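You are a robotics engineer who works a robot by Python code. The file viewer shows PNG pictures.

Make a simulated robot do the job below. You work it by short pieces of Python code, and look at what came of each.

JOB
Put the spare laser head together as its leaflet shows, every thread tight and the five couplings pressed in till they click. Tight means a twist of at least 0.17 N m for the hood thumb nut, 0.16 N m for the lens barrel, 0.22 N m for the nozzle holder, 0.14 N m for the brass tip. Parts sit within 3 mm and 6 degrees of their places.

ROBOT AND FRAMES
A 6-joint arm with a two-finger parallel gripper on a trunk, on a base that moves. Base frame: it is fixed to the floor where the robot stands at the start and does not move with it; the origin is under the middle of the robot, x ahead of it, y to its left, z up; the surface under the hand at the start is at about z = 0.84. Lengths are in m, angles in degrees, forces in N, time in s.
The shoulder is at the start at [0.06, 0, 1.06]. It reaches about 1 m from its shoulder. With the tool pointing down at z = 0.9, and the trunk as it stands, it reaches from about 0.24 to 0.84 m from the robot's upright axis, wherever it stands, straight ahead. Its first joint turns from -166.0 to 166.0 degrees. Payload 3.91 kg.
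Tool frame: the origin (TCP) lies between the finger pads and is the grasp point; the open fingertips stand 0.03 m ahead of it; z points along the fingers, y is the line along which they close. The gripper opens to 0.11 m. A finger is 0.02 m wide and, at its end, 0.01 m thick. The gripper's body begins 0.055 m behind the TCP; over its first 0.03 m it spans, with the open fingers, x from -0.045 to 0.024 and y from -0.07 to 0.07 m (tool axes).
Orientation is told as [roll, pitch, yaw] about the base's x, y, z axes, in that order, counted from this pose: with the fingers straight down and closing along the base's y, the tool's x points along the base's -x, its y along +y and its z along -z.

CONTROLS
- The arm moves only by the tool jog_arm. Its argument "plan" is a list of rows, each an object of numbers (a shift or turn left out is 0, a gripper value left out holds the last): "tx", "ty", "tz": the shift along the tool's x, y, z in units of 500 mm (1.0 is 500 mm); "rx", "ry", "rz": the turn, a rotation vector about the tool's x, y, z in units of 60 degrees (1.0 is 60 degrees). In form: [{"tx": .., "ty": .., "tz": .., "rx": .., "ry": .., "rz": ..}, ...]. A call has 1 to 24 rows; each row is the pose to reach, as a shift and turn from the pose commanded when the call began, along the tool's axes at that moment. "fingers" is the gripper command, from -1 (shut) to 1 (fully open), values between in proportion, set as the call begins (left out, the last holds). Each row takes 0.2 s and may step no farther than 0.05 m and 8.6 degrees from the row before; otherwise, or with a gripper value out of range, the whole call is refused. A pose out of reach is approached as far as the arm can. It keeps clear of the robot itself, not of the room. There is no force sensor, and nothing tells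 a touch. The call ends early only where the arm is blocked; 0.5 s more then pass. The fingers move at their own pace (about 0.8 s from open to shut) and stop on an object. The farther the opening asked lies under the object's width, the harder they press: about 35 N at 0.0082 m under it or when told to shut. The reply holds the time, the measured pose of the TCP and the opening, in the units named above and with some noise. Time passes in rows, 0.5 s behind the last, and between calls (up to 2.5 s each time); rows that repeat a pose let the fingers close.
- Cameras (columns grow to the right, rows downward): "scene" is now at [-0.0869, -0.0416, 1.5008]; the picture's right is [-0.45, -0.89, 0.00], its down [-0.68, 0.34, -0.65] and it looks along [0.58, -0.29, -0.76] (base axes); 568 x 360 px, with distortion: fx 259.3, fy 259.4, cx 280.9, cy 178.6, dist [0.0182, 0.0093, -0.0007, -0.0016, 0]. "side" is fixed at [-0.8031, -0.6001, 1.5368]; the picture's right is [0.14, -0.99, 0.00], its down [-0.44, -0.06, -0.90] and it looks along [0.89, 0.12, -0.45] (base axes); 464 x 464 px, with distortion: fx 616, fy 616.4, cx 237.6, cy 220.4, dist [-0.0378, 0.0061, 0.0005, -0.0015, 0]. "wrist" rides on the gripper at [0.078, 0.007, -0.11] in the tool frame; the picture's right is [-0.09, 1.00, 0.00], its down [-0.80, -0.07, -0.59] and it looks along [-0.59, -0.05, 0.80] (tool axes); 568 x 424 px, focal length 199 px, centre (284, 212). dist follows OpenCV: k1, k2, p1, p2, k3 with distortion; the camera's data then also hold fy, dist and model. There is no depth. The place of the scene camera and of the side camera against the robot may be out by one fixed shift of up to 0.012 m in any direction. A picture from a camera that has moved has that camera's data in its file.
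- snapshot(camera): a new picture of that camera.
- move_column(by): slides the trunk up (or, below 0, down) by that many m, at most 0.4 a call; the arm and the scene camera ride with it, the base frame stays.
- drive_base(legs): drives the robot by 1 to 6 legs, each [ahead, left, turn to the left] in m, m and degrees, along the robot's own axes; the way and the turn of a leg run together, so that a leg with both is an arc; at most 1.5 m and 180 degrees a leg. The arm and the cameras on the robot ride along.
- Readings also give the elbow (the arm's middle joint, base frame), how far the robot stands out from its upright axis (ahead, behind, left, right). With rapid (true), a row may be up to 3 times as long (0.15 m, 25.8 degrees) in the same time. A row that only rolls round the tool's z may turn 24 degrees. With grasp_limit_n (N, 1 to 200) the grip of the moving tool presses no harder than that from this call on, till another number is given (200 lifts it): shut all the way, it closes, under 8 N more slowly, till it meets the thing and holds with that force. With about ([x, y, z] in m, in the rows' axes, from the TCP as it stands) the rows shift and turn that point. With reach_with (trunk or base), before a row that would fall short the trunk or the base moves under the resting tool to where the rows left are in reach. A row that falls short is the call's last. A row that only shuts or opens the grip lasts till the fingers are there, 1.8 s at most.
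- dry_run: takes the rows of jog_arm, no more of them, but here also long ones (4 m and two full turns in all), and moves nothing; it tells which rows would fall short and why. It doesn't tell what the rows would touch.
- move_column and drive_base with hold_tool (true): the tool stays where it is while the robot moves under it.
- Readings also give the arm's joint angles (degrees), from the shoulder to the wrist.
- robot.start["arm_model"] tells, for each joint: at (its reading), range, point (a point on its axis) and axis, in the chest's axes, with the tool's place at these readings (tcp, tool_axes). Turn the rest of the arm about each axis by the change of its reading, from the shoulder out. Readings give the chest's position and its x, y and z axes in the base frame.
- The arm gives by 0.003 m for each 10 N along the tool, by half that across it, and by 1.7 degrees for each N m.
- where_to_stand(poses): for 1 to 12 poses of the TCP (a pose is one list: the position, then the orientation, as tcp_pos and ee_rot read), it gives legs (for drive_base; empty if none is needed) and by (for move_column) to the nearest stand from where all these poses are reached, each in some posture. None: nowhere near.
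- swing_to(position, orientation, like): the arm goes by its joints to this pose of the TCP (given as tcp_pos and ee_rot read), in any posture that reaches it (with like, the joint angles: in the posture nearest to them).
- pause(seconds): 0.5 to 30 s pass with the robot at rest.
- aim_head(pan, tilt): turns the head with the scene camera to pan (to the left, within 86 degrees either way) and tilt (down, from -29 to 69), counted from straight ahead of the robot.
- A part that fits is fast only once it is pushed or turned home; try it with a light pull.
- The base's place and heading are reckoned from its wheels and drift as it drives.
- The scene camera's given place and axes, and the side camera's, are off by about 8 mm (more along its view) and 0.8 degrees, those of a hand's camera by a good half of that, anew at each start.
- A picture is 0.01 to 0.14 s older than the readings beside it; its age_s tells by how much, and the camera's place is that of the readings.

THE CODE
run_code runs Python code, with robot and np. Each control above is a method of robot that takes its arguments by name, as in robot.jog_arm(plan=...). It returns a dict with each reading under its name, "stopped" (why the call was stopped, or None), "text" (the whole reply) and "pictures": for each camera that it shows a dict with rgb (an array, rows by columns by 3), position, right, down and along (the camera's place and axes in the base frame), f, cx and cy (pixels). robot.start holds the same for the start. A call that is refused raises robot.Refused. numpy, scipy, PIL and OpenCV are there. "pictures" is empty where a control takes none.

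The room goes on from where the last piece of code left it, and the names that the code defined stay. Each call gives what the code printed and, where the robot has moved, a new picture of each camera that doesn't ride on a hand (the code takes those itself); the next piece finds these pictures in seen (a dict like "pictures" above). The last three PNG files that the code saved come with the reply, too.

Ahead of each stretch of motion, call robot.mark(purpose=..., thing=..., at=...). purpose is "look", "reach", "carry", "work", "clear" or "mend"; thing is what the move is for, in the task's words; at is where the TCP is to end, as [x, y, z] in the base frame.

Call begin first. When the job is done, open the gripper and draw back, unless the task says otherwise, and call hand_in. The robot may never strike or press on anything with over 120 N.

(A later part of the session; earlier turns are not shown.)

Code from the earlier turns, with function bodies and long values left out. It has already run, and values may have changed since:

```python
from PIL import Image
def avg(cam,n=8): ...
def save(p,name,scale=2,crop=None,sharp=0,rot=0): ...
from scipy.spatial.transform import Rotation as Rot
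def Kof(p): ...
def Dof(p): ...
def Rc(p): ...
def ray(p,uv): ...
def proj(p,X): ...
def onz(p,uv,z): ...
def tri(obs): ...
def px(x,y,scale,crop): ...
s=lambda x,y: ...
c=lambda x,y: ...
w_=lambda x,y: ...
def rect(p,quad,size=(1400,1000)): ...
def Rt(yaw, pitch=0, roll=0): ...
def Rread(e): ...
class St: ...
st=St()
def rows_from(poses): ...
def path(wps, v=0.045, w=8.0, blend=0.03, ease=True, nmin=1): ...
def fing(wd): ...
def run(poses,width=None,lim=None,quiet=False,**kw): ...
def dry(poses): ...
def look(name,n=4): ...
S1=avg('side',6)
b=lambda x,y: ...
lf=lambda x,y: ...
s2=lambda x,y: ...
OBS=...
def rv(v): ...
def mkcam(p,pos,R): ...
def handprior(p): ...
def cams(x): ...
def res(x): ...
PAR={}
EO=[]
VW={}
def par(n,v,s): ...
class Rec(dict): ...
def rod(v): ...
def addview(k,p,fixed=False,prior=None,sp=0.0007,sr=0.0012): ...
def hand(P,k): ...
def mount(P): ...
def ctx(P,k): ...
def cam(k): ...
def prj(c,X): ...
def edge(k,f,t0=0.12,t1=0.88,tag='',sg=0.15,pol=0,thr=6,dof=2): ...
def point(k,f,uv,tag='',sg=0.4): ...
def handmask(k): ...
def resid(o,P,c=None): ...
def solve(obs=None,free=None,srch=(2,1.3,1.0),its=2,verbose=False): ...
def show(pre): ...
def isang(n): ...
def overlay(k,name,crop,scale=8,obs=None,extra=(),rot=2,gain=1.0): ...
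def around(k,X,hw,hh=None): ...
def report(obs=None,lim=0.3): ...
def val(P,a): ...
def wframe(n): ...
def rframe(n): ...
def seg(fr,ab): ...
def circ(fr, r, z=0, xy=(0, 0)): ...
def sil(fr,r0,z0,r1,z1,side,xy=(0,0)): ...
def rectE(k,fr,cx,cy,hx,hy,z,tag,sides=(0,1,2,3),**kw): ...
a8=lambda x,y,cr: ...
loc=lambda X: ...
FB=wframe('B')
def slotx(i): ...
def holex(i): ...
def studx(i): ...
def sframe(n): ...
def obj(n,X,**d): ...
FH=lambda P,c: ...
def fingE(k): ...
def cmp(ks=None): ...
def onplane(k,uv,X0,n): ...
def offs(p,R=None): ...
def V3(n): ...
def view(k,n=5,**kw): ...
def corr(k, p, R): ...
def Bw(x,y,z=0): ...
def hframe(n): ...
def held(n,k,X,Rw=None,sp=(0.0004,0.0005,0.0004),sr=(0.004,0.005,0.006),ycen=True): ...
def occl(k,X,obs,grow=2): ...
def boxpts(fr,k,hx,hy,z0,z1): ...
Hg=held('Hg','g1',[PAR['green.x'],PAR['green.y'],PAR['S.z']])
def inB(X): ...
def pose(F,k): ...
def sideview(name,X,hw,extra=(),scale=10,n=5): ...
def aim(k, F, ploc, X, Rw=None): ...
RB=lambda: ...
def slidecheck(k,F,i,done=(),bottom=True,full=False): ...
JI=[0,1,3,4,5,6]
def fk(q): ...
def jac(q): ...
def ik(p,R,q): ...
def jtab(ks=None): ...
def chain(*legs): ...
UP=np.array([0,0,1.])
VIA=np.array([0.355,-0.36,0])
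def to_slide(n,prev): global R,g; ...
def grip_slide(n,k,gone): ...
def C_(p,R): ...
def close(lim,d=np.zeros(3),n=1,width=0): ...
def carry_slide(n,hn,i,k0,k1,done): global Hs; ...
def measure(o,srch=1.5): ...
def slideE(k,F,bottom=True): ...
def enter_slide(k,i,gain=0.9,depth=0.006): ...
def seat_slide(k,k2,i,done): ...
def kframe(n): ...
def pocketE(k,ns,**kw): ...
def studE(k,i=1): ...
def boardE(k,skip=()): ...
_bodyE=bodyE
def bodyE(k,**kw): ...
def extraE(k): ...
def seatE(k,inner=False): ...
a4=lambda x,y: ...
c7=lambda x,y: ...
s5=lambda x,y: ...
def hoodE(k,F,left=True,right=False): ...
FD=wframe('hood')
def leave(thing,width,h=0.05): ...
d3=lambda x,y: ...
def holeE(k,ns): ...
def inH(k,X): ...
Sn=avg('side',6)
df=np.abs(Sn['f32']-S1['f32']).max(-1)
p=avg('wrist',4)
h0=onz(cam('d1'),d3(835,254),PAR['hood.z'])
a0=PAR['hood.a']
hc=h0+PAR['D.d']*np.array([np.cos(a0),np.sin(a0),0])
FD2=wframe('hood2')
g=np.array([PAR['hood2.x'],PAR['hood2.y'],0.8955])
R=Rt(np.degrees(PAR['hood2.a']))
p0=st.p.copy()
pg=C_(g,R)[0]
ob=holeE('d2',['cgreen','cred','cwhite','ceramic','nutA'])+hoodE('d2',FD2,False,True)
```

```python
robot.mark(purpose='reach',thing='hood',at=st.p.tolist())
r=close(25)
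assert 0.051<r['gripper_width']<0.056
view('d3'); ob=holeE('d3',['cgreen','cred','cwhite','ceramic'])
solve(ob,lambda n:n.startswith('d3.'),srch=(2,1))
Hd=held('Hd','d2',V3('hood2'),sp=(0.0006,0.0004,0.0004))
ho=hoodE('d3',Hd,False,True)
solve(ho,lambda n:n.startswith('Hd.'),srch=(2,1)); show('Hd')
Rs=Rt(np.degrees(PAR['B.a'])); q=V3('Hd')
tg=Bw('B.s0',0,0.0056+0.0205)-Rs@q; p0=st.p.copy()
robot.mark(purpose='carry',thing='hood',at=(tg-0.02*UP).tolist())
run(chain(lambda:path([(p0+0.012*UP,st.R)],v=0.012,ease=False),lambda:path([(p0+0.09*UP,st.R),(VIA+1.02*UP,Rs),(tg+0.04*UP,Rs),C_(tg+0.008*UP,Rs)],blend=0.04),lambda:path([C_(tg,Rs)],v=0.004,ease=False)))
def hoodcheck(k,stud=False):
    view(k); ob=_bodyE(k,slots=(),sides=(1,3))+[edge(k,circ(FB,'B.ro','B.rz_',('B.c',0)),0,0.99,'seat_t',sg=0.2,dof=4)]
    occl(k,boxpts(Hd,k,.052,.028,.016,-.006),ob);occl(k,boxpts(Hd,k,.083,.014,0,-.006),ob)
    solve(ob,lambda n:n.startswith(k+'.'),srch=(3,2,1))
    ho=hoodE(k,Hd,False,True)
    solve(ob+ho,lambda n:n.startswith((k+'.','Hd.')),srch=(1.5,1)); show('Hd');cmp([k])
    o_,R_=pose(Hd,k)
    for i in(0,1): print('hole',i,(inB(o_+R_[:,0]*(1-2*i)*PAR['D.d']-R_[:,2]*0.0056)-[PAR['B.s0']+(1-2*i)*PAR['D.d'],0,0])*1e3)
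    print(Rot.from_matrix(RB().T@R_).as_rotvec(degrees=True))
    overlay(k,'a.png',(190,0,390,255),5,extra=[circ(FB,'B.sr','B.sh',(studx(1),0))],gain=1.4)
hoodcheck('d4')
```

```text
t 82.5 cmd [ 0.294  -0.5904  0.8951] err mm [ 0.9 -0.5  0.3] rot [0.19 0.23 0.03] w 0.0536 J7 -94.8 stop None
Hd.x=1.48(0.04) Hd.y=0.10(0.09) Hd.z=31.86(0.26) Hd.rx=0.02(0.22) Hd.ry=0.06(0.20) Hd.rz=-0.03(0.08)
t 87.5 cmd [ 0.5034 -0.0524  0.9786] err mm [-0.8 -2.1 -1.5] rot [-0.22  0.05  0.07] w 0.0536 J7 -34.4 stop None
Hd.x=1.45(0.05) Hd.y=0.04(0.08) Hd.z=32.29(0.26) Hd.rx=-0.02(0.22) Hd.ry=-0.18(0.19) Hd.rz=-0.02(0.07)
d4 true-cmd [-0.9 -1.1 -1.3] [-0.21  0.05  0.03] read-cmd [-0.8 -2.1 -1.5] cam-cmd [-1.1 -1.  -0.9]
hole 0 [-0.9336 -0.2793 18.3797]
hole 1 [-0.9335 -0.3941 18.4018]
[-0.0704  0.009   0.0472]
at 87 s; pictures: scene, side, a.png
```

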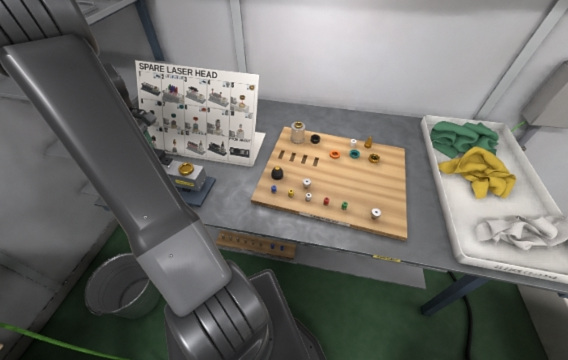

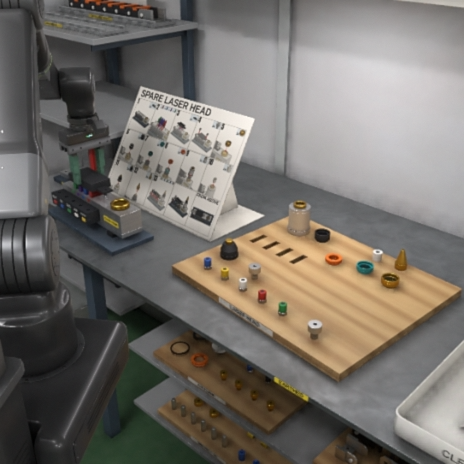

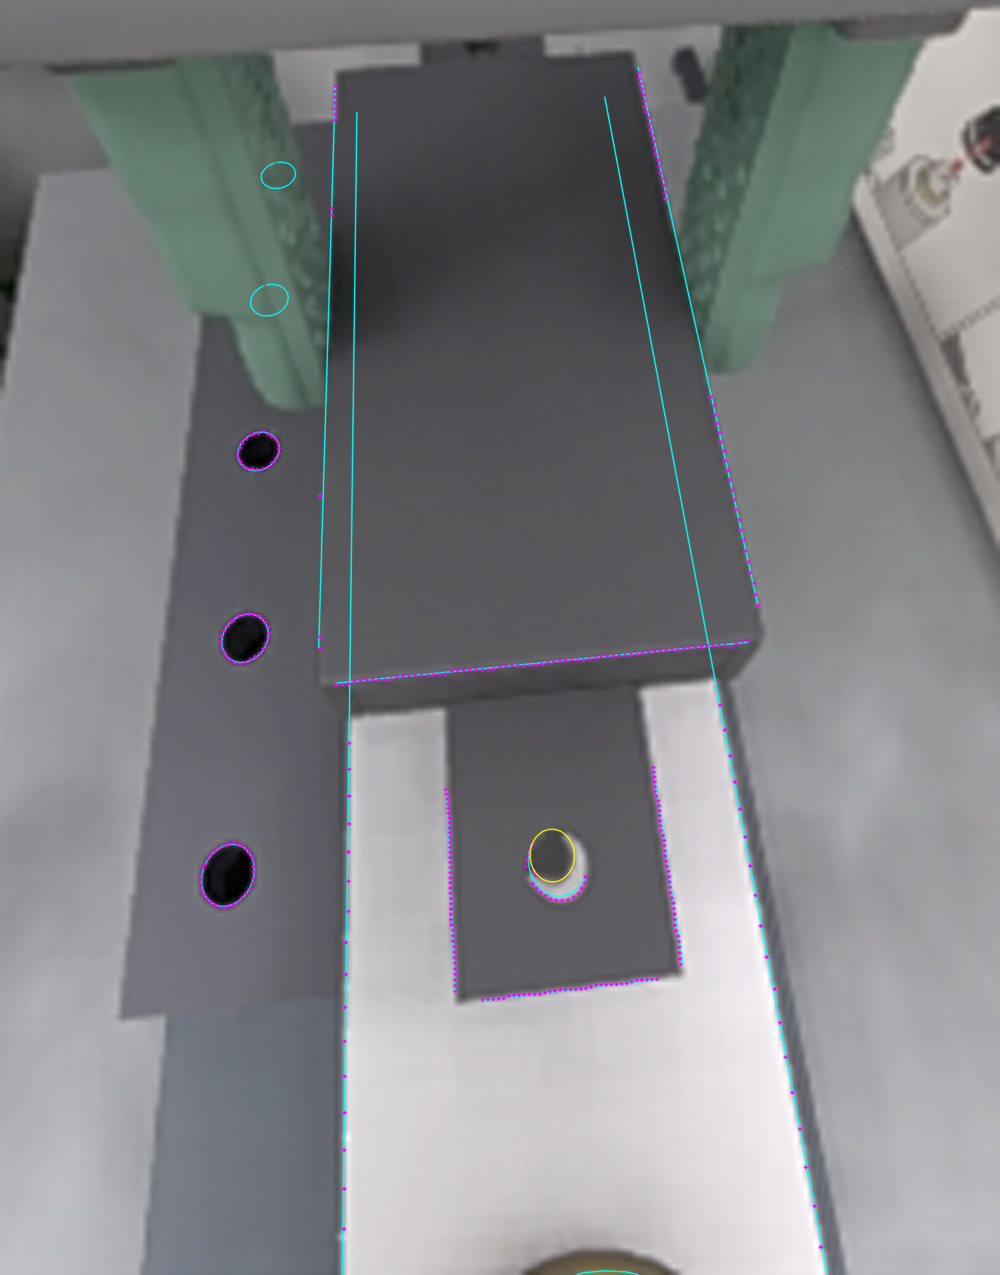

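```python
a=st.p+RB()@np.array([0.0009,0.00033,0])
r=run([(a-UP*z,st.R) for z in(0.001,0.002,0.0035,0.006,0.0085)])
hoodcheck('d5')
o_,R_=pose(Hd,'d5'); h=inB(o_)[2]-0.0056; print(h)
assert h<0.0115 and abs(Rot.from_matrix(RB().T@R_).as_rotvec(degrees=True)[1])<0.8
r=run(path([(st.p-UP*(h+0.001),st.R)],v=0.004,ease=False))
hoodcheck('d6'); VW['d6']['contact']=True
```

```text
t 88.8 cmd [ 0.5037 -0.0515  0.9701] err mm [-1.2 -0.8  0.7] rot [-0.16  0.12  0.07] w 0.0536 J7 -34.3 stop None
Hd.x=1.41(0.04) Hd.y=0.03(0.08) Hd.z=32.26(0.26) Hd.rx=-0.03(0.22) Hd.ry=-0.19(0.19) Hd.rz=-0.05(0.07)
d5 true-cmd [-0.6 -0.7 -0.2] [-0.2   0.12  0.06] read-cmd [-1.2 -0.8  0.7] cam-cmd [-1.2  0.1 -0.3]
hole 0 [ 0.461   0.1822 10.9633]
hole 1 [ 0.4613 -0.0897 11.0538]
[0.0005 0.0371 0.1116]
0.011008522091788975
t 89.9 cmd [ 0.5037 -0.0515  0.958 ] err mm [-0.4 -1.1  0.9] rot [-0.22  0.05  0.07] w 0.0536 J7 -34.1 stop None
Hd.x=1.43(0.04) Hd.y=0.09(0.10) Hd.z=32.17(0.28) Hd.rx=-0.04(0.22) Hd.ry=-0.24(0.20) Hd.rz=-0.09(0.10)
d6 true-cmd [-1.  -0.1  0.8] [-0.22  0.07  0.01] read-cmd [-0.4 -1.1  0.9] cam-cmd [-0.9 -0.1  0.2]
hole 0 [0.7009 0.9026 0.1229]
hole 1 [0.7012 0.6633 0.0705]
[-0.0445 -0.0216  0.0983]
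at 90 s; pictures: scene, side, a.png
```

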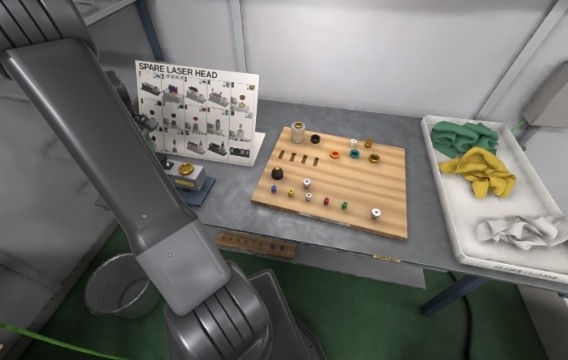

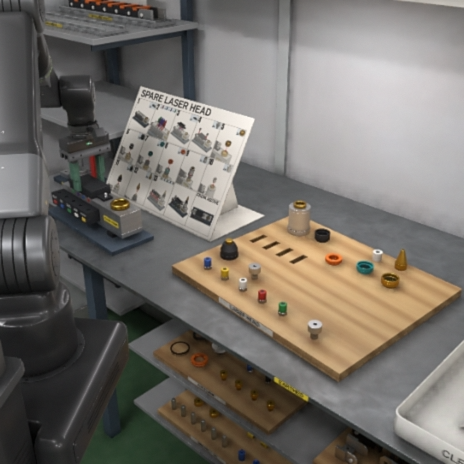

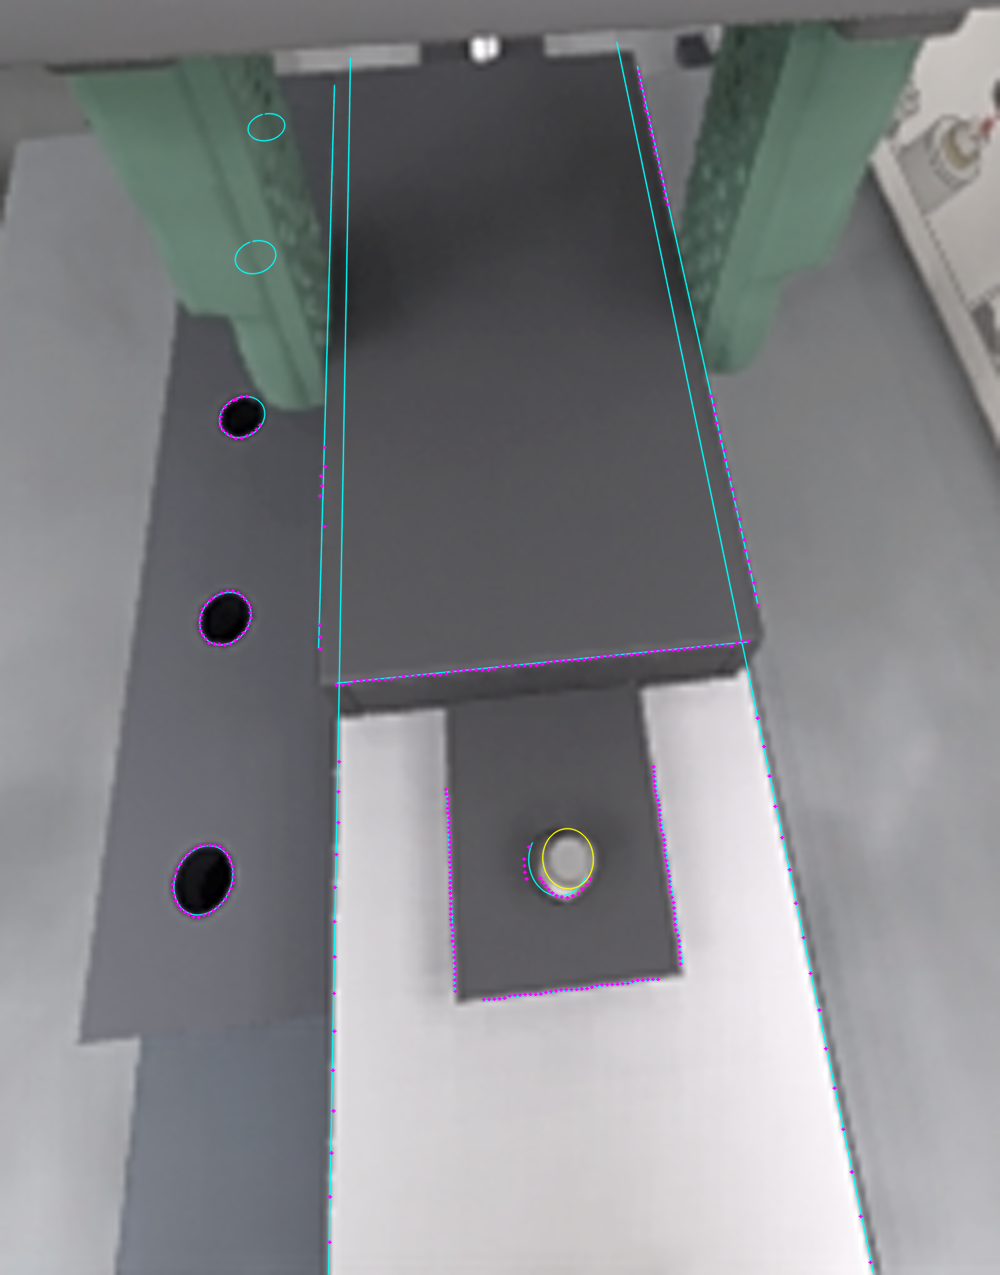

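```python
for a,v in(('ro',.012),('hh',.012),('rs',.006),('h',.028)): par('N.'+a,v,.003)
def nutE(k,F,hole=None,stem=True):
    ob=[edge(k,circ(F,'N.ro'),-0.24,0.24,'n_top'),edge(k,circ(F,'N.ro',lambda P:-P['N.hh']),0.3,0.7,'n_hb',thr=4)]
    for s_ in(-1,1): ob.append(edge(k,sil(F,'N.ro',0,'N.ro',lambda P:-P['N.hh'],s_),0.15,0.85,'n_s',sg=0.2))
    if stem: ob.append(edge(k,circ(F,'N.rs',lambda P:-P['N.h']),0.33,0.67,'n_sb',thr=4,sg=0.25))
    return ob
ob=nutE('u0',rframe('nutA'))+nutE('b1',rframe('nutA'))+nutE('d0',rframe('nutB'))
solve(ob,lambda n:n.startswith(('N.')),srch=(3,2,1)); solve(srch=(1,)); show('N.');show('nut');show('Bd.z');show('m.')
ims=[overlay(k,None,around(k,V3(n)-[0,0,.012],30),10) for k,n in(('u0','nutA'),('b1','nutA'))]
Image.fromarray(np.hstack([i[:590,:590] for i in ims])).save('a.png')
overlay('d0','b.png',(440,0,530,50),10);
```

```text
N.ro=12.38(0.05) N.hh=12.68(0.17) N.rs=7.06(0.35) N.h=28.15(0.69)
nutA.x=258.23(0.24) nutA.y=-486.70(0.24) nutA.z=887.81(0.28) nutA.ri=3.27(0.03) nutB.x=77.86(0.50) nutB.y=-614.49(0.43) nutB.z=888.13(0.68) nutB.ri=3.26(0.06)
Bd.z=858.96(0.27)
m.x=1.69(0.19) m.y=-1.59(0.19) m.z=0.22(0.22) m.rx=0.54(0.04) m.ry=-0.17(0.04) m.rz=0.34(0.03)
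at 90 s; pictures: a.png, b.png
```

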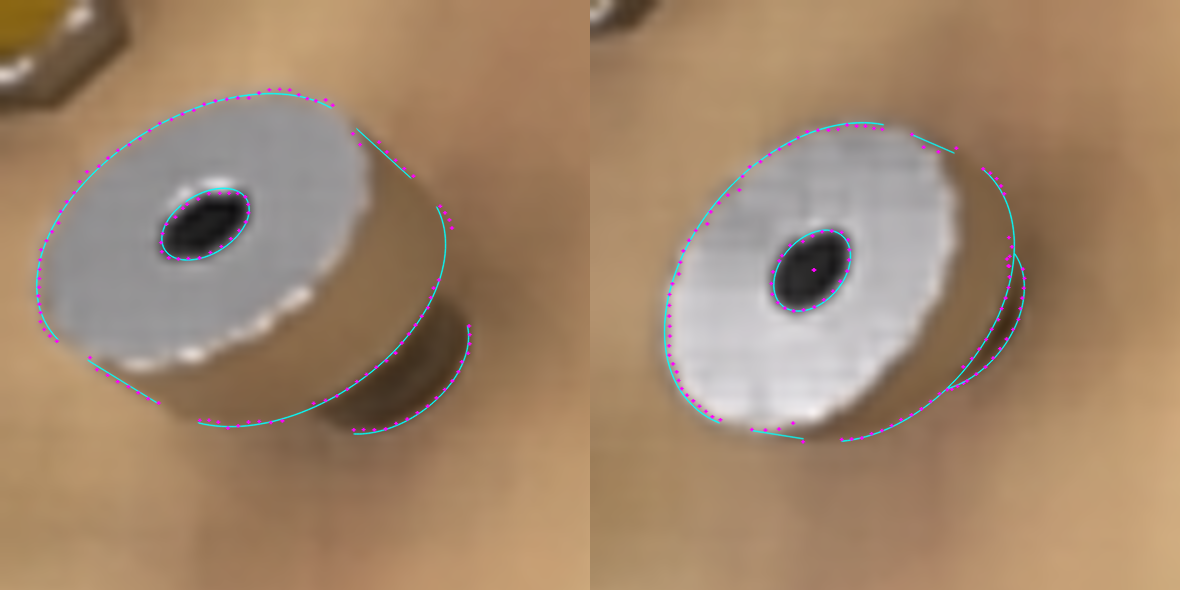

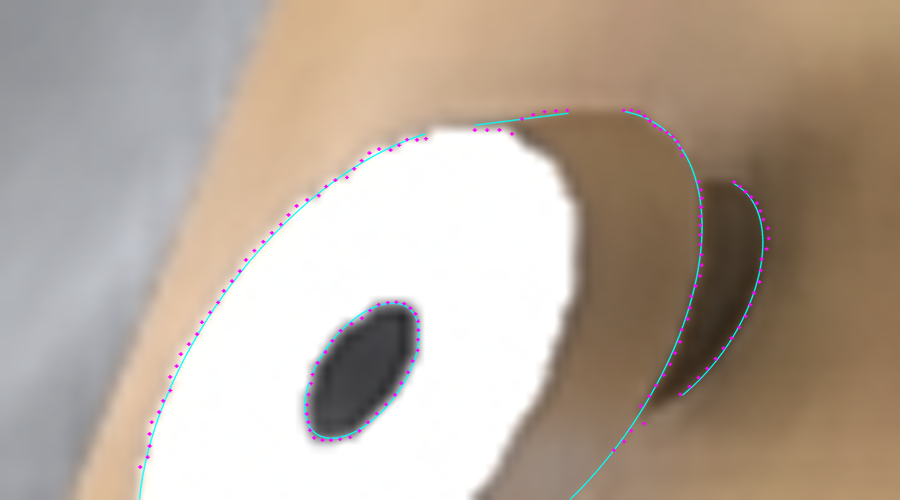

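```python
present={'cblue','cyel','cwhite','cred','cgreen','nutA','nutB','ceramic','black','orange'}
par('orange.h',0.009,0.003)
def boardAll(k,skip=()):
    pr=present-set(skip)
    ob=pocketE(k,['purple','red','green','blue'])+holeE(k,[n for n in('cblue','cyel','cwhite','cred','cgreen','nutA','nutB','ceramic') if n in pr])
    if 'black' in pr: ob+=[edge(k,circ(rframe('black'),'black.ro'),-0.2,0.2,'bl_o',pol=1),edge(k,circ(rframe('black'),'black.ro',lambda P:-P['black.h']),0.3,0.7,'bl_b',pol=1)]
    if 'orange' in pr: ob+=[edge(k,circ(rframe('orange'),'orange.ro'),-0.2,0.2,'or_o'),edge(k,circ(rframe('orange'),'orange.ri'),0.3,0.7,'or_i')]
    for n,f in MORE.items():
        if n in pr: ob+=f(k,rframe(n))
    return ob
MORE={}
def prune(): EO[:]=[o for o in EO if o['t'] is not None]
def yawJ(p,j7):
    q=ik(np.array(p,float),Rt(0),[10,35,75,0,68,-10]); return -q[0]-j7
def checkJ(pp):
    q=np.array(st.last['joint angles'])[JI]; Q=[]
    for p,R in pp: q=ik(p,R,q);Q.append(q)
    Q=np.array(Q); print('rows',len(pp),'J7',Q[:,5].min().round(),Q[:,5].max().round(),'J3 min',Q[:,2].min().round()); assert np.abs(Q[:,5]).max()<170.5
    return pp
def approach(g,R,vias,h=0.06):
    return chain(lambda:path(vias+[C_(g+h*UP,R),C_(g+0.016*UP,R)],blend=0.04),lambda:path([C_(g,R)],v=0.008,ease=False))
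def locate(k,ob,free=()):
    solve(ob,lambda n:n.startswith((k+'.',)+tuple(free)),srch=(3,2,1)); prune(); cmp([k])
leave('hood',0.066,0.04)
view('d7'); overlay('d7','b.png',(190,0,390,255),4,obs=[],gain=1.3)
g=V3('nutA')+0.0215*UP; R=Rt(yawJ(g,-160))
robot.mark(purpose='reach',thing='hood thumb nut',at=g.tolist())
run(checkJ(approach(g,R,[(VIA+1.0*UP,Rt(98))])),width=0.040)
view('n0'); ob=boardAll('n0')+nutE('n0',rframe('nutA')); locate('n0',ob)
print(inH('n0',V3('nutA'))*1e3); overlay('n0','a.png',(0,0,568,270),3);
```

```text
t 91.4 cmd [ 0.5037 -0.0515  0.998 ] err mm [-0.4 -0.4 -0.5] rot [-0.3   0.11  0.07] w 0.0665 J7 -34.2 stop None
rows 16 J7 -160.0 -40.0 J3 min 75.0
t 95.5 cmd [ 0.2587 -0.4864  0.9089] err mm [-1.   0.3  1.1] rot [-0.03 -0.14 -0.36] w 0.0399 J7 -159.8 stop None
n0 true-cmd [-1.3  0.9  0.9] [-0.09 -0.22 -0.2 ] read-cmd [-1.   0.3  1.1] cam-cmd [-0.5  2.   1.8]
[ 1.3594  0.007  22.0487]
at 96 s; pictures: scene, side, b.png, a.png
```

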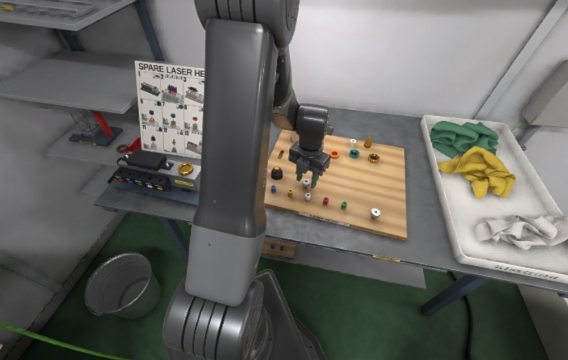

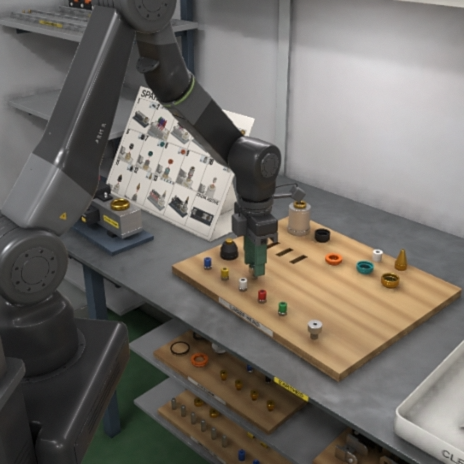

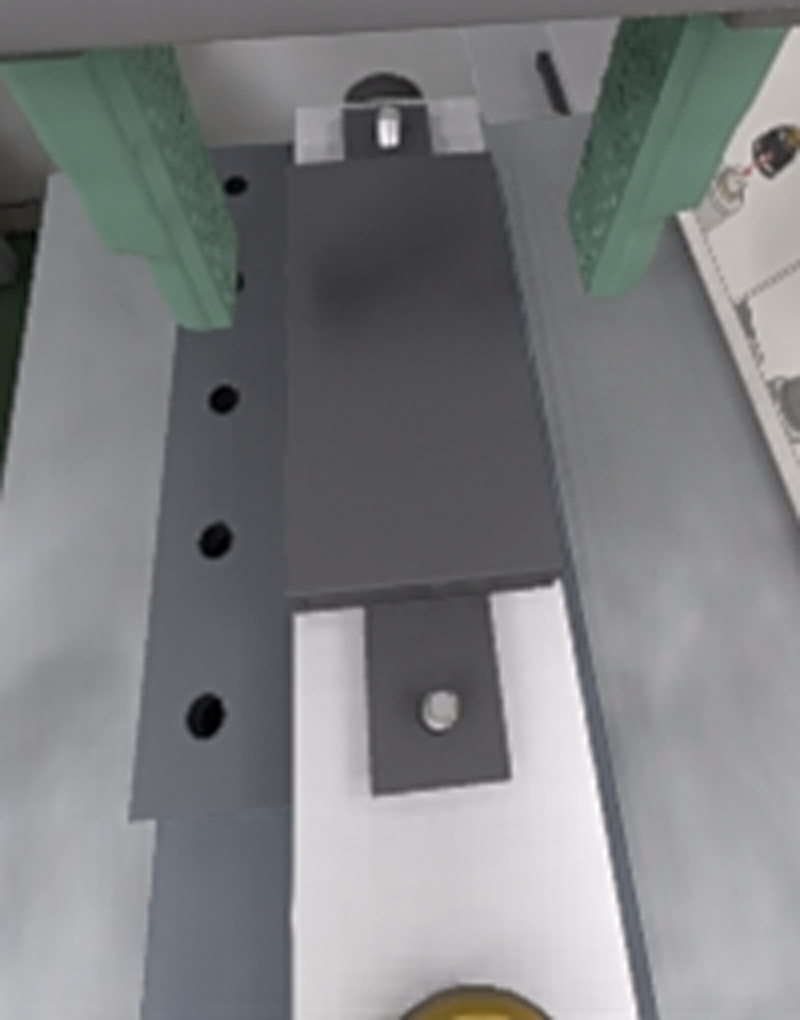

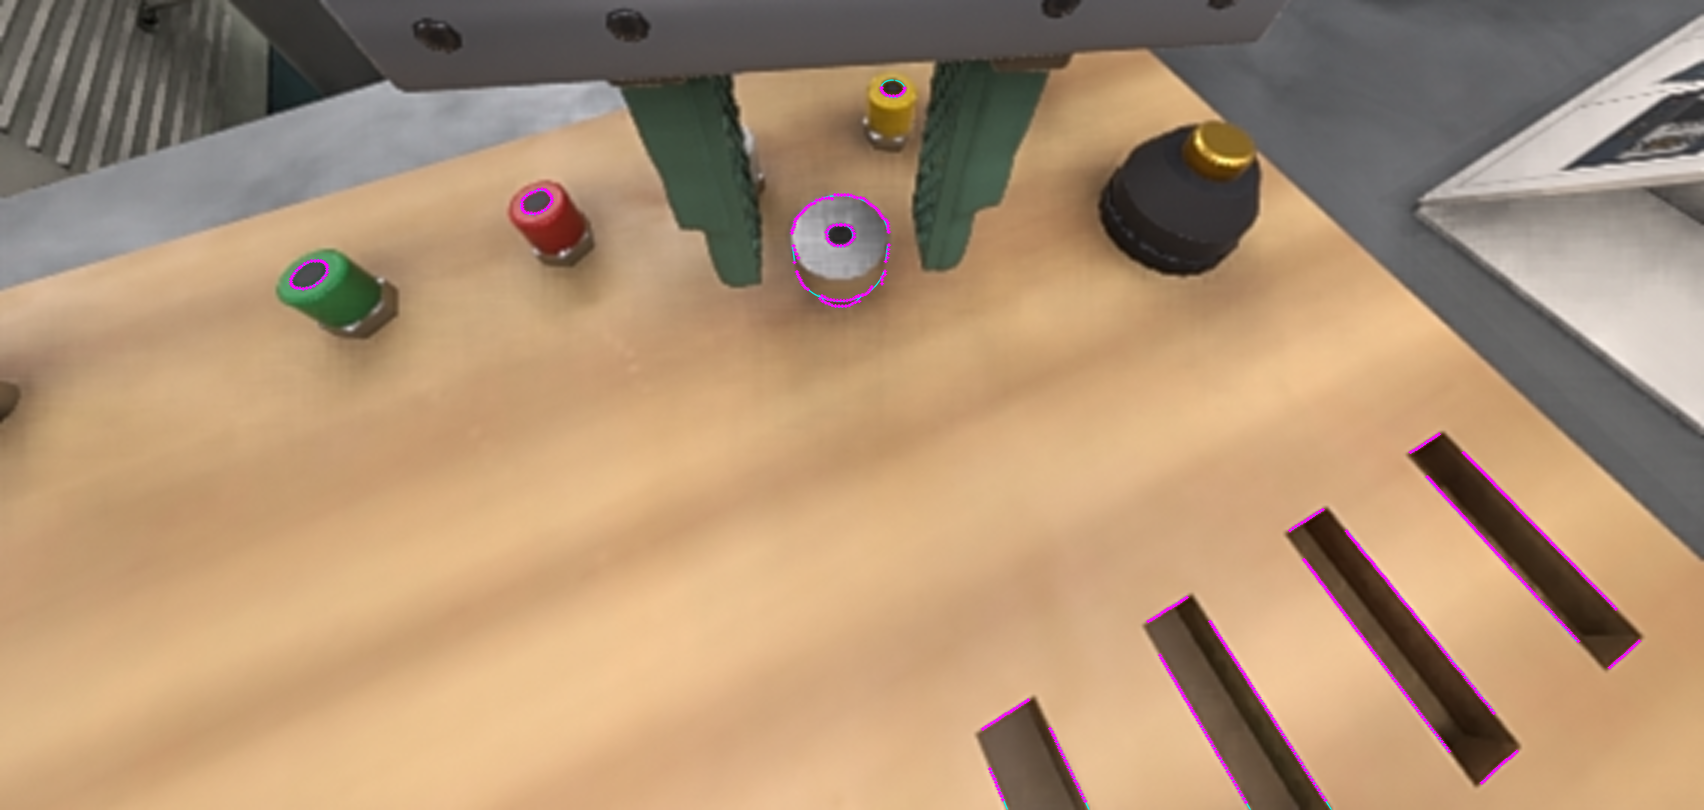

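```python
solve(srch=(1,)); show('m.'); q=inH('n0',V3('nutA')); print(q*1e3)
# hood on the body as a landmark
o_,R_=pose(Hd,'d6')
for a,v,sg in(('x',o_[0],.001),('y',o_[1],.001),('z',o_[2],.001),('a',PAR['B.a'],.01)): par('hood3.'+a,v,sg)
FD3=wframe('hood3')
ob=_bodyE('d7',slots=(),sides=(1,3))+[edge('d7',circ(FB,'B.ro','B.rz_',('B.c',0)),0,0.99,'seat_t',sg=0.2,dof=4)]
occl('d7',boxpts(FD3,'d7',.052,.028,.016,-.006),ob); ob+=[o for o in hoodE('d7',FD3,False,True)]
EO[:]=[o for o in EO if not(o['k'] in('d6','d7') and o['tag']=='hh')]; ob=[o for o in ob if o['tag']!='hh']
locate('d7',ob,('hood3',)); print('hood',inB(V3('hood3'))*1e3)
def centre_close(k,X,zt,lim,width=0,gain=0.9):
    q=inH(k,X); d=st.R@np.array([gain*q[0],gain*q[1],q[2]-zt]); return close(lim,d,width=width)
r=centre_close('n0',V3('nutA'),0.0212,20)
view('n1'); present.discard('nutA'); locate('n1',boardAll('n1')); VW['n1']['contact']=True
Hn=held('Hn','n1',V3('nutA'),sp=(0.0006,0.0003,0.0004))
def heldnutE(k,F,stem=True):
    ob=nutE(k,F,stem=stem); ob[0]['t0'],ob[0]['t1']=-0.16,0.16
    EO.remove(ob[2]);EO.remove(ob[3]); ob=ob[:2]+ob[4:]
    ob.append(edge(k,circ(F,'nutA.ri'),0,0.98,'n_hole',pol=1,dof=3,sg=0.1))
    for o in ob:o['nomask']=True
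    return ob
ho=heldnutE('n1',Hn); solve(ho,lambda n:n.startswith('Hn.'),srch=(2,1)); show('Hn')
overlay('n1','b.png',(250,160,330,220),10)
X=Bw(studx(0),0,PAR['B.sh']+0.004); Rs=Rt(yawJ(X+0.05*UP,-163)); q=V3('Hn')+[0,0,0.029]
tg=X-Rs@q; p0=st.p.copy()
robot.mark(purpose='carry',thing='hood thumb nut',at=(tg-0.008*UP).tolist())
def carry(tg,Rs,vias,lift=0.09,h=0.04,l0=0.012):
    p0=st.p.copy()
    return chain(lambda:path([(p0+l0*UP,st.R)],v=0.012,ease=False),lambda:path([(p0+lift*UP,st.R)]+vias+[(tg+h*UP,Rs),C_(tg+0.008*UP,Rs)],blend=0.04),lambda:path([C_(tg,Rs)],v=0.004,ease=False))
v1=VIA+1.02*UP; v2=np.array([0.43,-0.19,1.04])
pp=checkJ(carry(tg,Rs,[(v1,Rt(yawJ(v1,-160))),(v2,Rt(yawJ(v2,-161)))]))
run(pp)
view('n2')
def bodyAll(k,hood=True,seat=True):
    ob=_bodyE(k,slots=(),sides=(0,1,2,3))
    occl(k,boxpts(FD3,k,.052,.028,.016,-.006),ob);occl(k,boxpts(FD3,k,.083,.014,0,-.006),ob)
    if seat: ob+=seatE(k)
    if hood: ob+=rectE(k,FD3,0,0,'D.hx','D.hy','D.h','hd',sg=0.25,t0=0.04,t1=0.96)
    return ob
ob=bodyAll('n2'); overlay('n2','a.png',(0,0,568,270),3);
```

```text
m.x=1.61(0.18) m.y=-1.60(0.18) m.z=0.20(0.22) m.rx=0.54(0.04) m.ry=-0.14(0.03) m.rz=0.33(0.03)
[ 1.3728 -0.0361 21.9221]
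d7 true-cmd [-0.3 -1.   0.8] [-0.31  0.14 -0.1 ] read-cmd [-0.4 -0.4 -0.5] cam-cmd [ 0.5 -2.  -0.2]
hood [130.9313   0.1947   5.589 ]
t 96.7 cmd [ 0.2594 -0.4874  0.9082] err mm [-0.3  0.7  1.1] rot [ 0.31  0.07 -0.26] w 0.0242 J7 -160.0 stop None
n1 true-cmd [-1.   1.   0.4] [ 0.28  0.05 -0.2 ] read-cmd [-0.3  0.7  1.1] cam-cmd [-0.6  1.2  0.3]
Hn.x=0.00(0.20) Hn.y=0.13(0.07) Hn.z=20.54(0.32) Hn.rx=0.01(0.22) Hn.ry=0.26(0.25) Hn.rz=-0.00(0.34)
rows 19 J7 -163.0 -159.0 J3 min 60.0
t 101.7 cmd [0.5459 0.0009 0.9898] err mm [-1.1 -0.1 -1.1] rot [-0.01  0.2  -0.17] w 0.0242 J7 -162.8 stop None
at 102 s; pictures: scene, side, b.png, a.png
```

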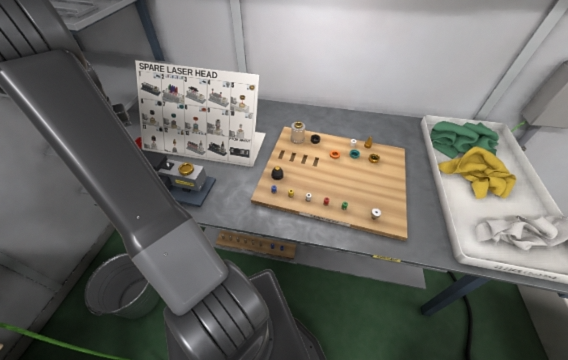

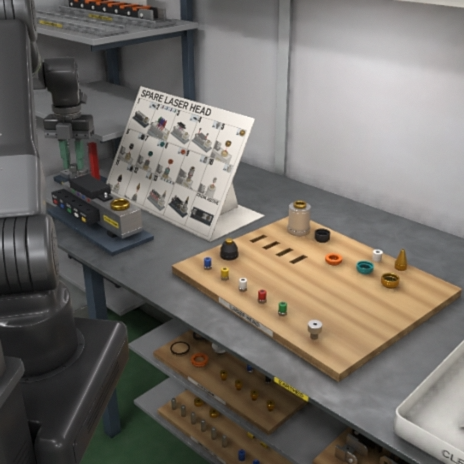

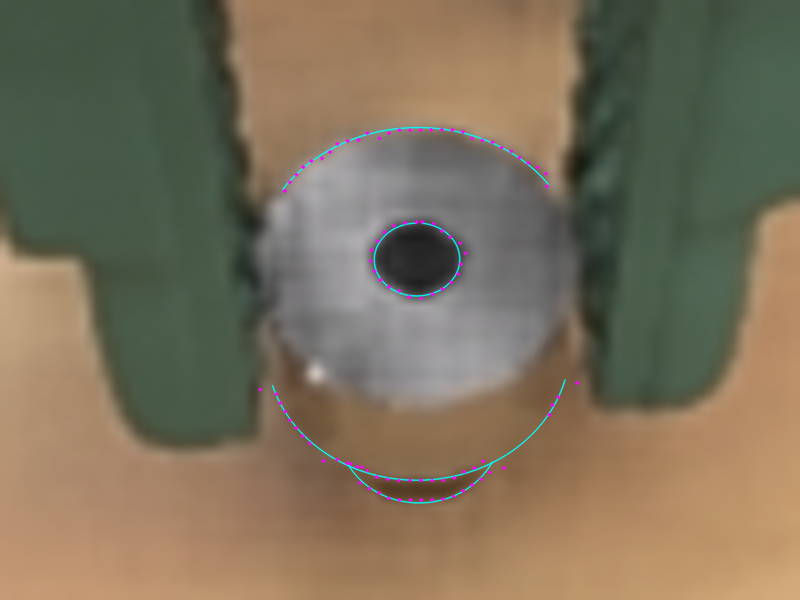

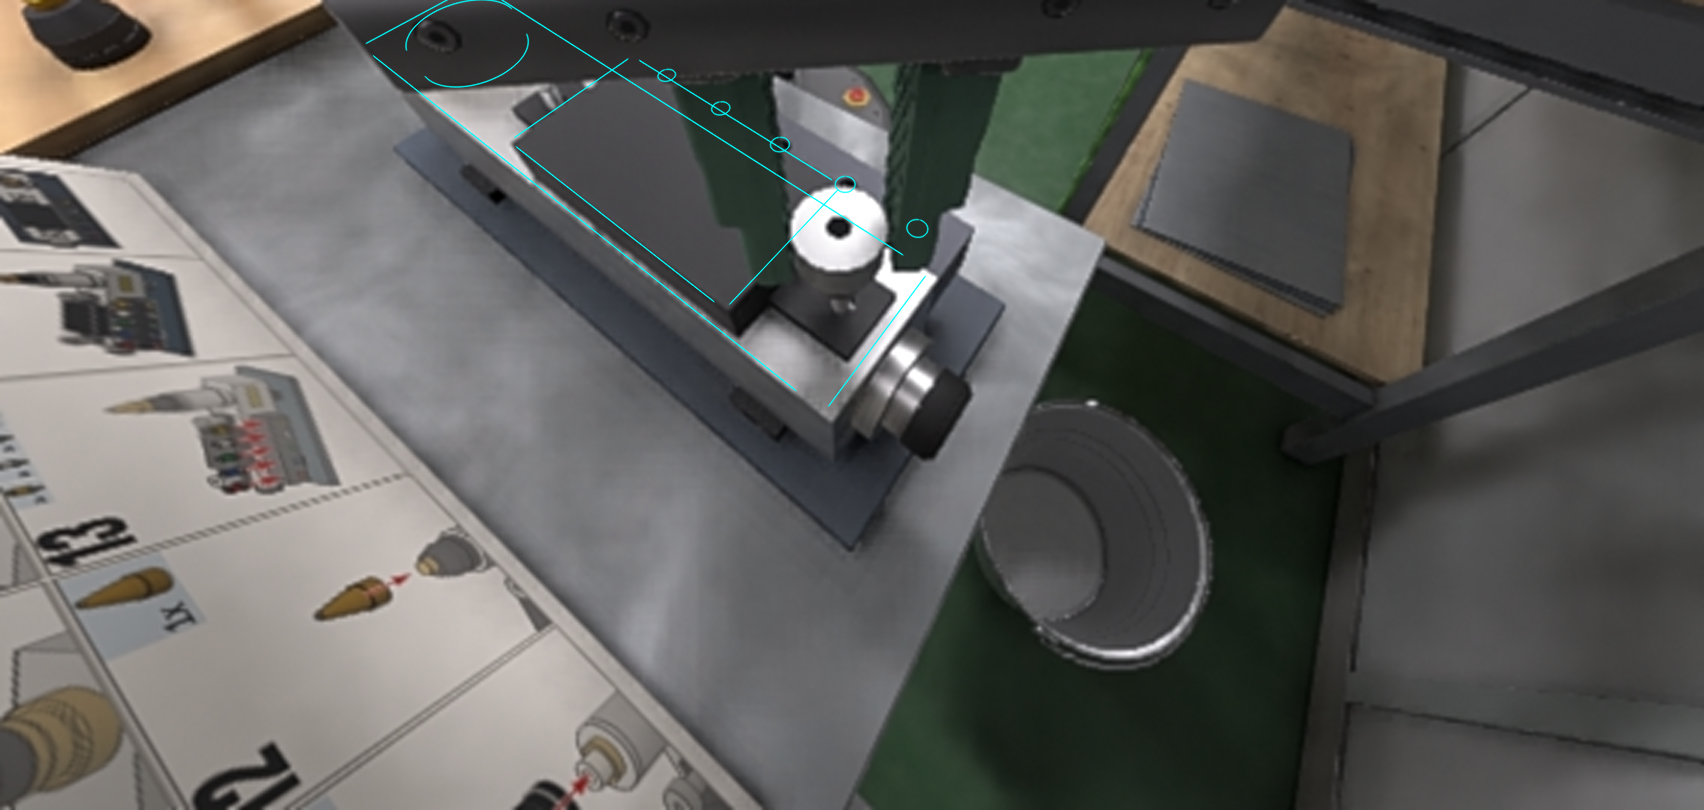

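```python
EO[:]=[o for o in EO if o['k']!='n2']
k='n2'
PAR['B.x1']=0.2185
def tabE(k,s_,ends=True):
    ob=[edge(k,seg(FD3,lambda P:[[s_*P['D.tx'],-P['D.ty'],0],[s_*P['D.tx'],P['D.ty'],0]]),tag='ht_e',sg=0.25)]
    for y_ in(-1,1): ob.append(edge(k,seg(FD3,lambda P,y_=y_:[[s_*P['D.tx'],y_*P['D.ty'],0],[s_*.06,y_*P['D.ty'],0]]),0.05,0.95,'ht_s',sg=0.25))
    return ob
def cylpts(F,k,r,z0,z1):
    o,R=pose(F,k); a=np.linspace(0,6.283,24); return np.vstack([o+np.stack([r*np.cos(a),r*np.sin(a),0*a+z],1)@R.T for z in(z0,z1)])
ob=_bodyE(k,slots=(),sides=(0,3),holes=(1,2))+rectE(k,FD3,0,0,'D.hx','D.hy','D.h','hd',sides=(0,2,3),sg=0.25,t0=0.04,t1=0.96)
ho=heldnutE(k,Hn,stem=False)
ex=[seg(FD3,lambda P:[[P['D.tx'],-P['D.ty'],0],[P['D.tx'],P['D.ty'],0]]),seg(FD3,lambda P:[[P['D.tx'],-P['D.ty'],0],[.051,-P['D.ty'],0]]),seg(FD3,lambda P:[[P['D.tx'],-P['D.ty'],-.005],[.051,-P['D.ty'],-.005]]),circ(FB,'B.sr','B.sh',(studx(0),0)),circ(FB,'B.sr',0.005,(studx(0),0)),circ(Hn,'N.rs',-0.029)]
overlay(k,'a.png',(230,110,410,250),8,extra=ex,gain=1.5);
```

```text
at 102 s; pictures: a.png
```

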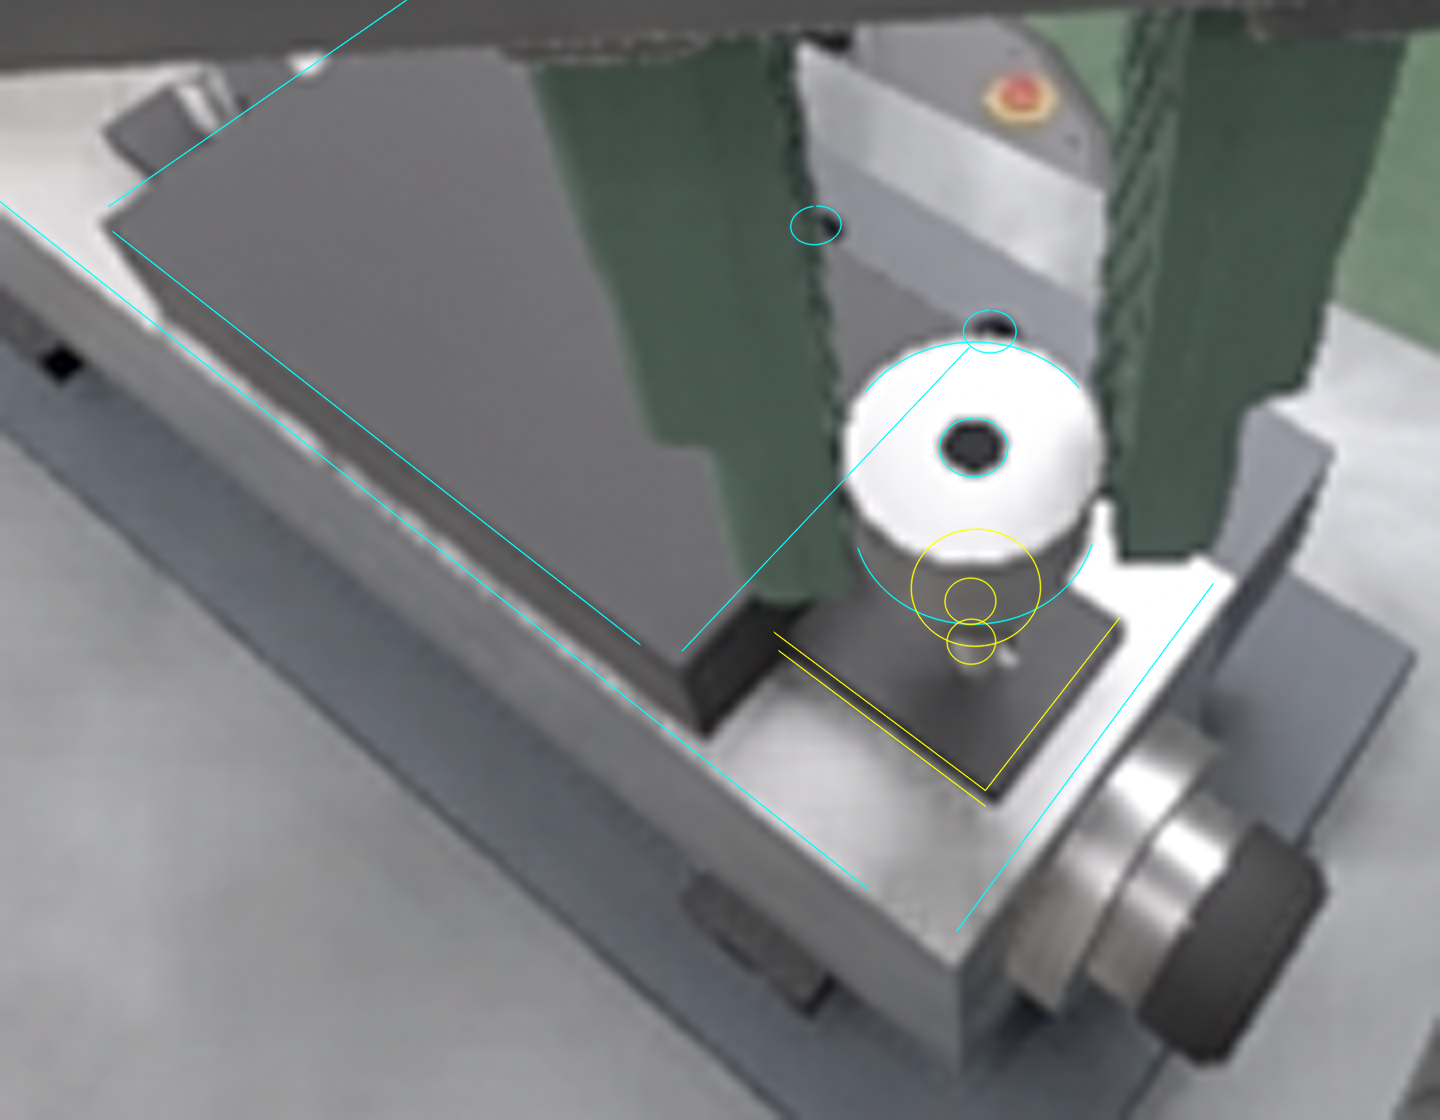

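```python
def endE(k): return rectE(k,FB,lambda P:(P['B.x0']+P['B.x1'])/2,0,lambda P:(P['B.x1']-P['B.x0'])/2,'B.hw',0,'top',sides=(0,),sg=0.25,t0=0.06,t1=0.94)
print(inB(onz(cam('r4'),(390-(93+.5)/4-.5,250-(551+.5)/4-.5),PAR['B.z']+PAR['B.hz'])),inB(onz(cam('g2'),(420-(404+.5)/5-.5,260-(367+.5)/5-.5),PAR['B.z']+PAR['B.hz'])),inB(onz(cam('g5'),(350-(237+.5)/7-.5,210-(40+.5)/7-.5),PAR['B.z'])))
par('B.mw',0.064,0.003);par('B.m0',0.045,0.003);par('B.m1',0.2205,0.003);par('B.x1',0.221,0.003)
def manE(k,sides=(0,1,2)):
    ob=[]
    if 1 in sides: ob.append(edge(k,seg(FB,lambda P:[[P['B.m1'],P['B.mw'],P['B.hz']],[P['B.m0'],P['B.mw'],P['B.hz']]]),0.03,0.97,'man_f',sg=0.2))
    if 0 in sides: ob.append(edge(k,seg(FB,lambda P:[[P['B.m1'],0.036,P['B.hz']],[P['B.m1'],P['B.mw'],P['B.hz']]]),0.1,0.9,'man_l',sg=0.25))
    if 2 in sides: ob.append(edge(k,seg(FB,lambda P:[[P['B.m0'],0.036,P['B.hz']],[P['B.m0'],P['B.mw'],P['B.hz']]]),0.1,0.9,'man_r',sg=0.25,thr=3))
    return ob
o2=[]
for kk in('g4','g5','g6','p2','p3','W1'):
    e_=endE(kk)
    if kk!='W1': occl(kk,boxpts(Hg if kk[0]=='g' else hframe('Hp'),kk,.006,.022,0,-.062),e_)
    o2+=e_
for kk in('g2','g3','g5','p2','p3','p4','u2','u3','u4','r2','r3','r4','d4','d5','d6','d7'): o2+=manE(kk,(1,))
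for kk in('g2','d7','W1','b0'): o2+=manE(kk,(0,))
for kk in('u2','u4','r2','r3','r4','d6','d7'): o2+=manE(kk,(2,))
solve(o2,lambda n:n in('B.mw','B.m0','B.m1','B.x1'),srch=(3,2,1)); show('B.m');show('B.x')
par('D.t',0.005,0.0005)
ob+=manE(k,(0,1))
ob.append(edge(k,seg(FD3,lambda P:[[P['D.tx'],-P['D.ty'],-P['D.t']],[.056,-P['D.ty'],-P['D.t']]]),0.05,0.95,'tab_rb',sg=0.25))
ob.append(edge(k,seg(FD3,lambda P:[[P['D.tx'],-P['D.ty'],-P['D.t']],[P['D.tx'],P['D.ty'],-P['D.t']]]),0.05,0.95,'tab_eb',sg=0.25))
ob.append(edge(k,seg(FD3,lambda P:[[P['D.tx'],P['D.ty'],0],[.074,P['D.ty'],0]]),0.1,0.9,'tab_ft',sg=0.3))
occl(k,cylpts(Hn,k,.0125,0,-.013),ob)
EO[:]=[o for o in EO if not(o['k']==k and o['tag'].startswith('hole'))]; ob=[o for o in ob if not o['tag'].startswith('hole')]
locate(k,ob); solve(ho,lambda n:n.startswith('Hn.'),srch=(1.5,1)); solve(srch=(1,1)); cmp([k]); show('Hn');show('m.');show('B.')
def foot(F,k,L): o_,R_=pose(F,k); return inB(o_-R_[:,2]*L),np.round(np.degrees((RB().T@R_[:,2])[:2]),2)
f_,tl=foot(Hn,k,0.029); print((f_-[studx(0)(PAR),0,PAR['B.sh']])*1e3,tl)
overlay(k,'a.png',(230,110,410,250),8,extra=ex[3:],gain=1.5);
```

```text
[ 0.0498  0.0613 -0.0138] [ 0.2169  0.0619 -0.0138] [0.219 0.028 0.   ]
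B.mw=61.77(0.03) B.m0=45.36(0.11) B.m1=217.40(0.24)
B.x=419.93(0.22) B.x0=-41.02(0.27) B.x1=219.39(0.12)
n2 true-cmd [-1.6 -0.6 -0.8] [ 0.01  0.24 -0.2 ] read-cmd [-1.1 -0.1 -1.1] cam-cmd [-0.6  1.2 -0.6]
n2 true-cmd [-1.6 -0.2 -0.8] [-0.01  0.22 -0.19] read-cmd [-1.1 -0.1 -1.1] cam-cmd [-0.6  1.1 -0.7]
Hn.x=-0.07(0.24) Hn.y=0.13(0.13) Hn.z=20.58(0.33) Hn.rx=0.01(0.22) Hn.ry=0.27(0.25) Hn.rz=-0.00(0.34)
m.x=1.48(0.17) m.y=-1.59(0.16) m.z=0.33(0.21) m.rx=0.55(0.03) m.ry=-0.14(0.03) m.rz=0.33(0.03)
B.x=420.13(0.19) B.y=-156.15(0.20) B.z=920.90(0.27) B.a=51.33(0.03) B.s0=131.19(0.02) B.sp=23.95(0.03) B.sx=6.24(0.02) B.sy=22.23(0.03) B.hw=28.13(0.04) B.x0=-41.15(0.26) B.x1=219.47(0.14) B.h0=133.40(0.06) B.hp=33.98(0.04) B.hy=47.94(0.05) B.hz=-13.89(0.12) B.hr=3.91(0.01) B.ri=15.50(0.00) B.ro=21.88(0.05) B.rz_=10.30(0.26) B.sd=69.65(0.08) B.sr=2.84(0.02) B.sh=15.53(0.26) B.mw=61.82(0.08) B.c=1.54(0.13) B.m0=45.39(0.14) B.m1=217.57(0.20)
[-0.9392  1.074   2.9188] [-0.04  0.02]
at 102 s; pictures: a.png
```

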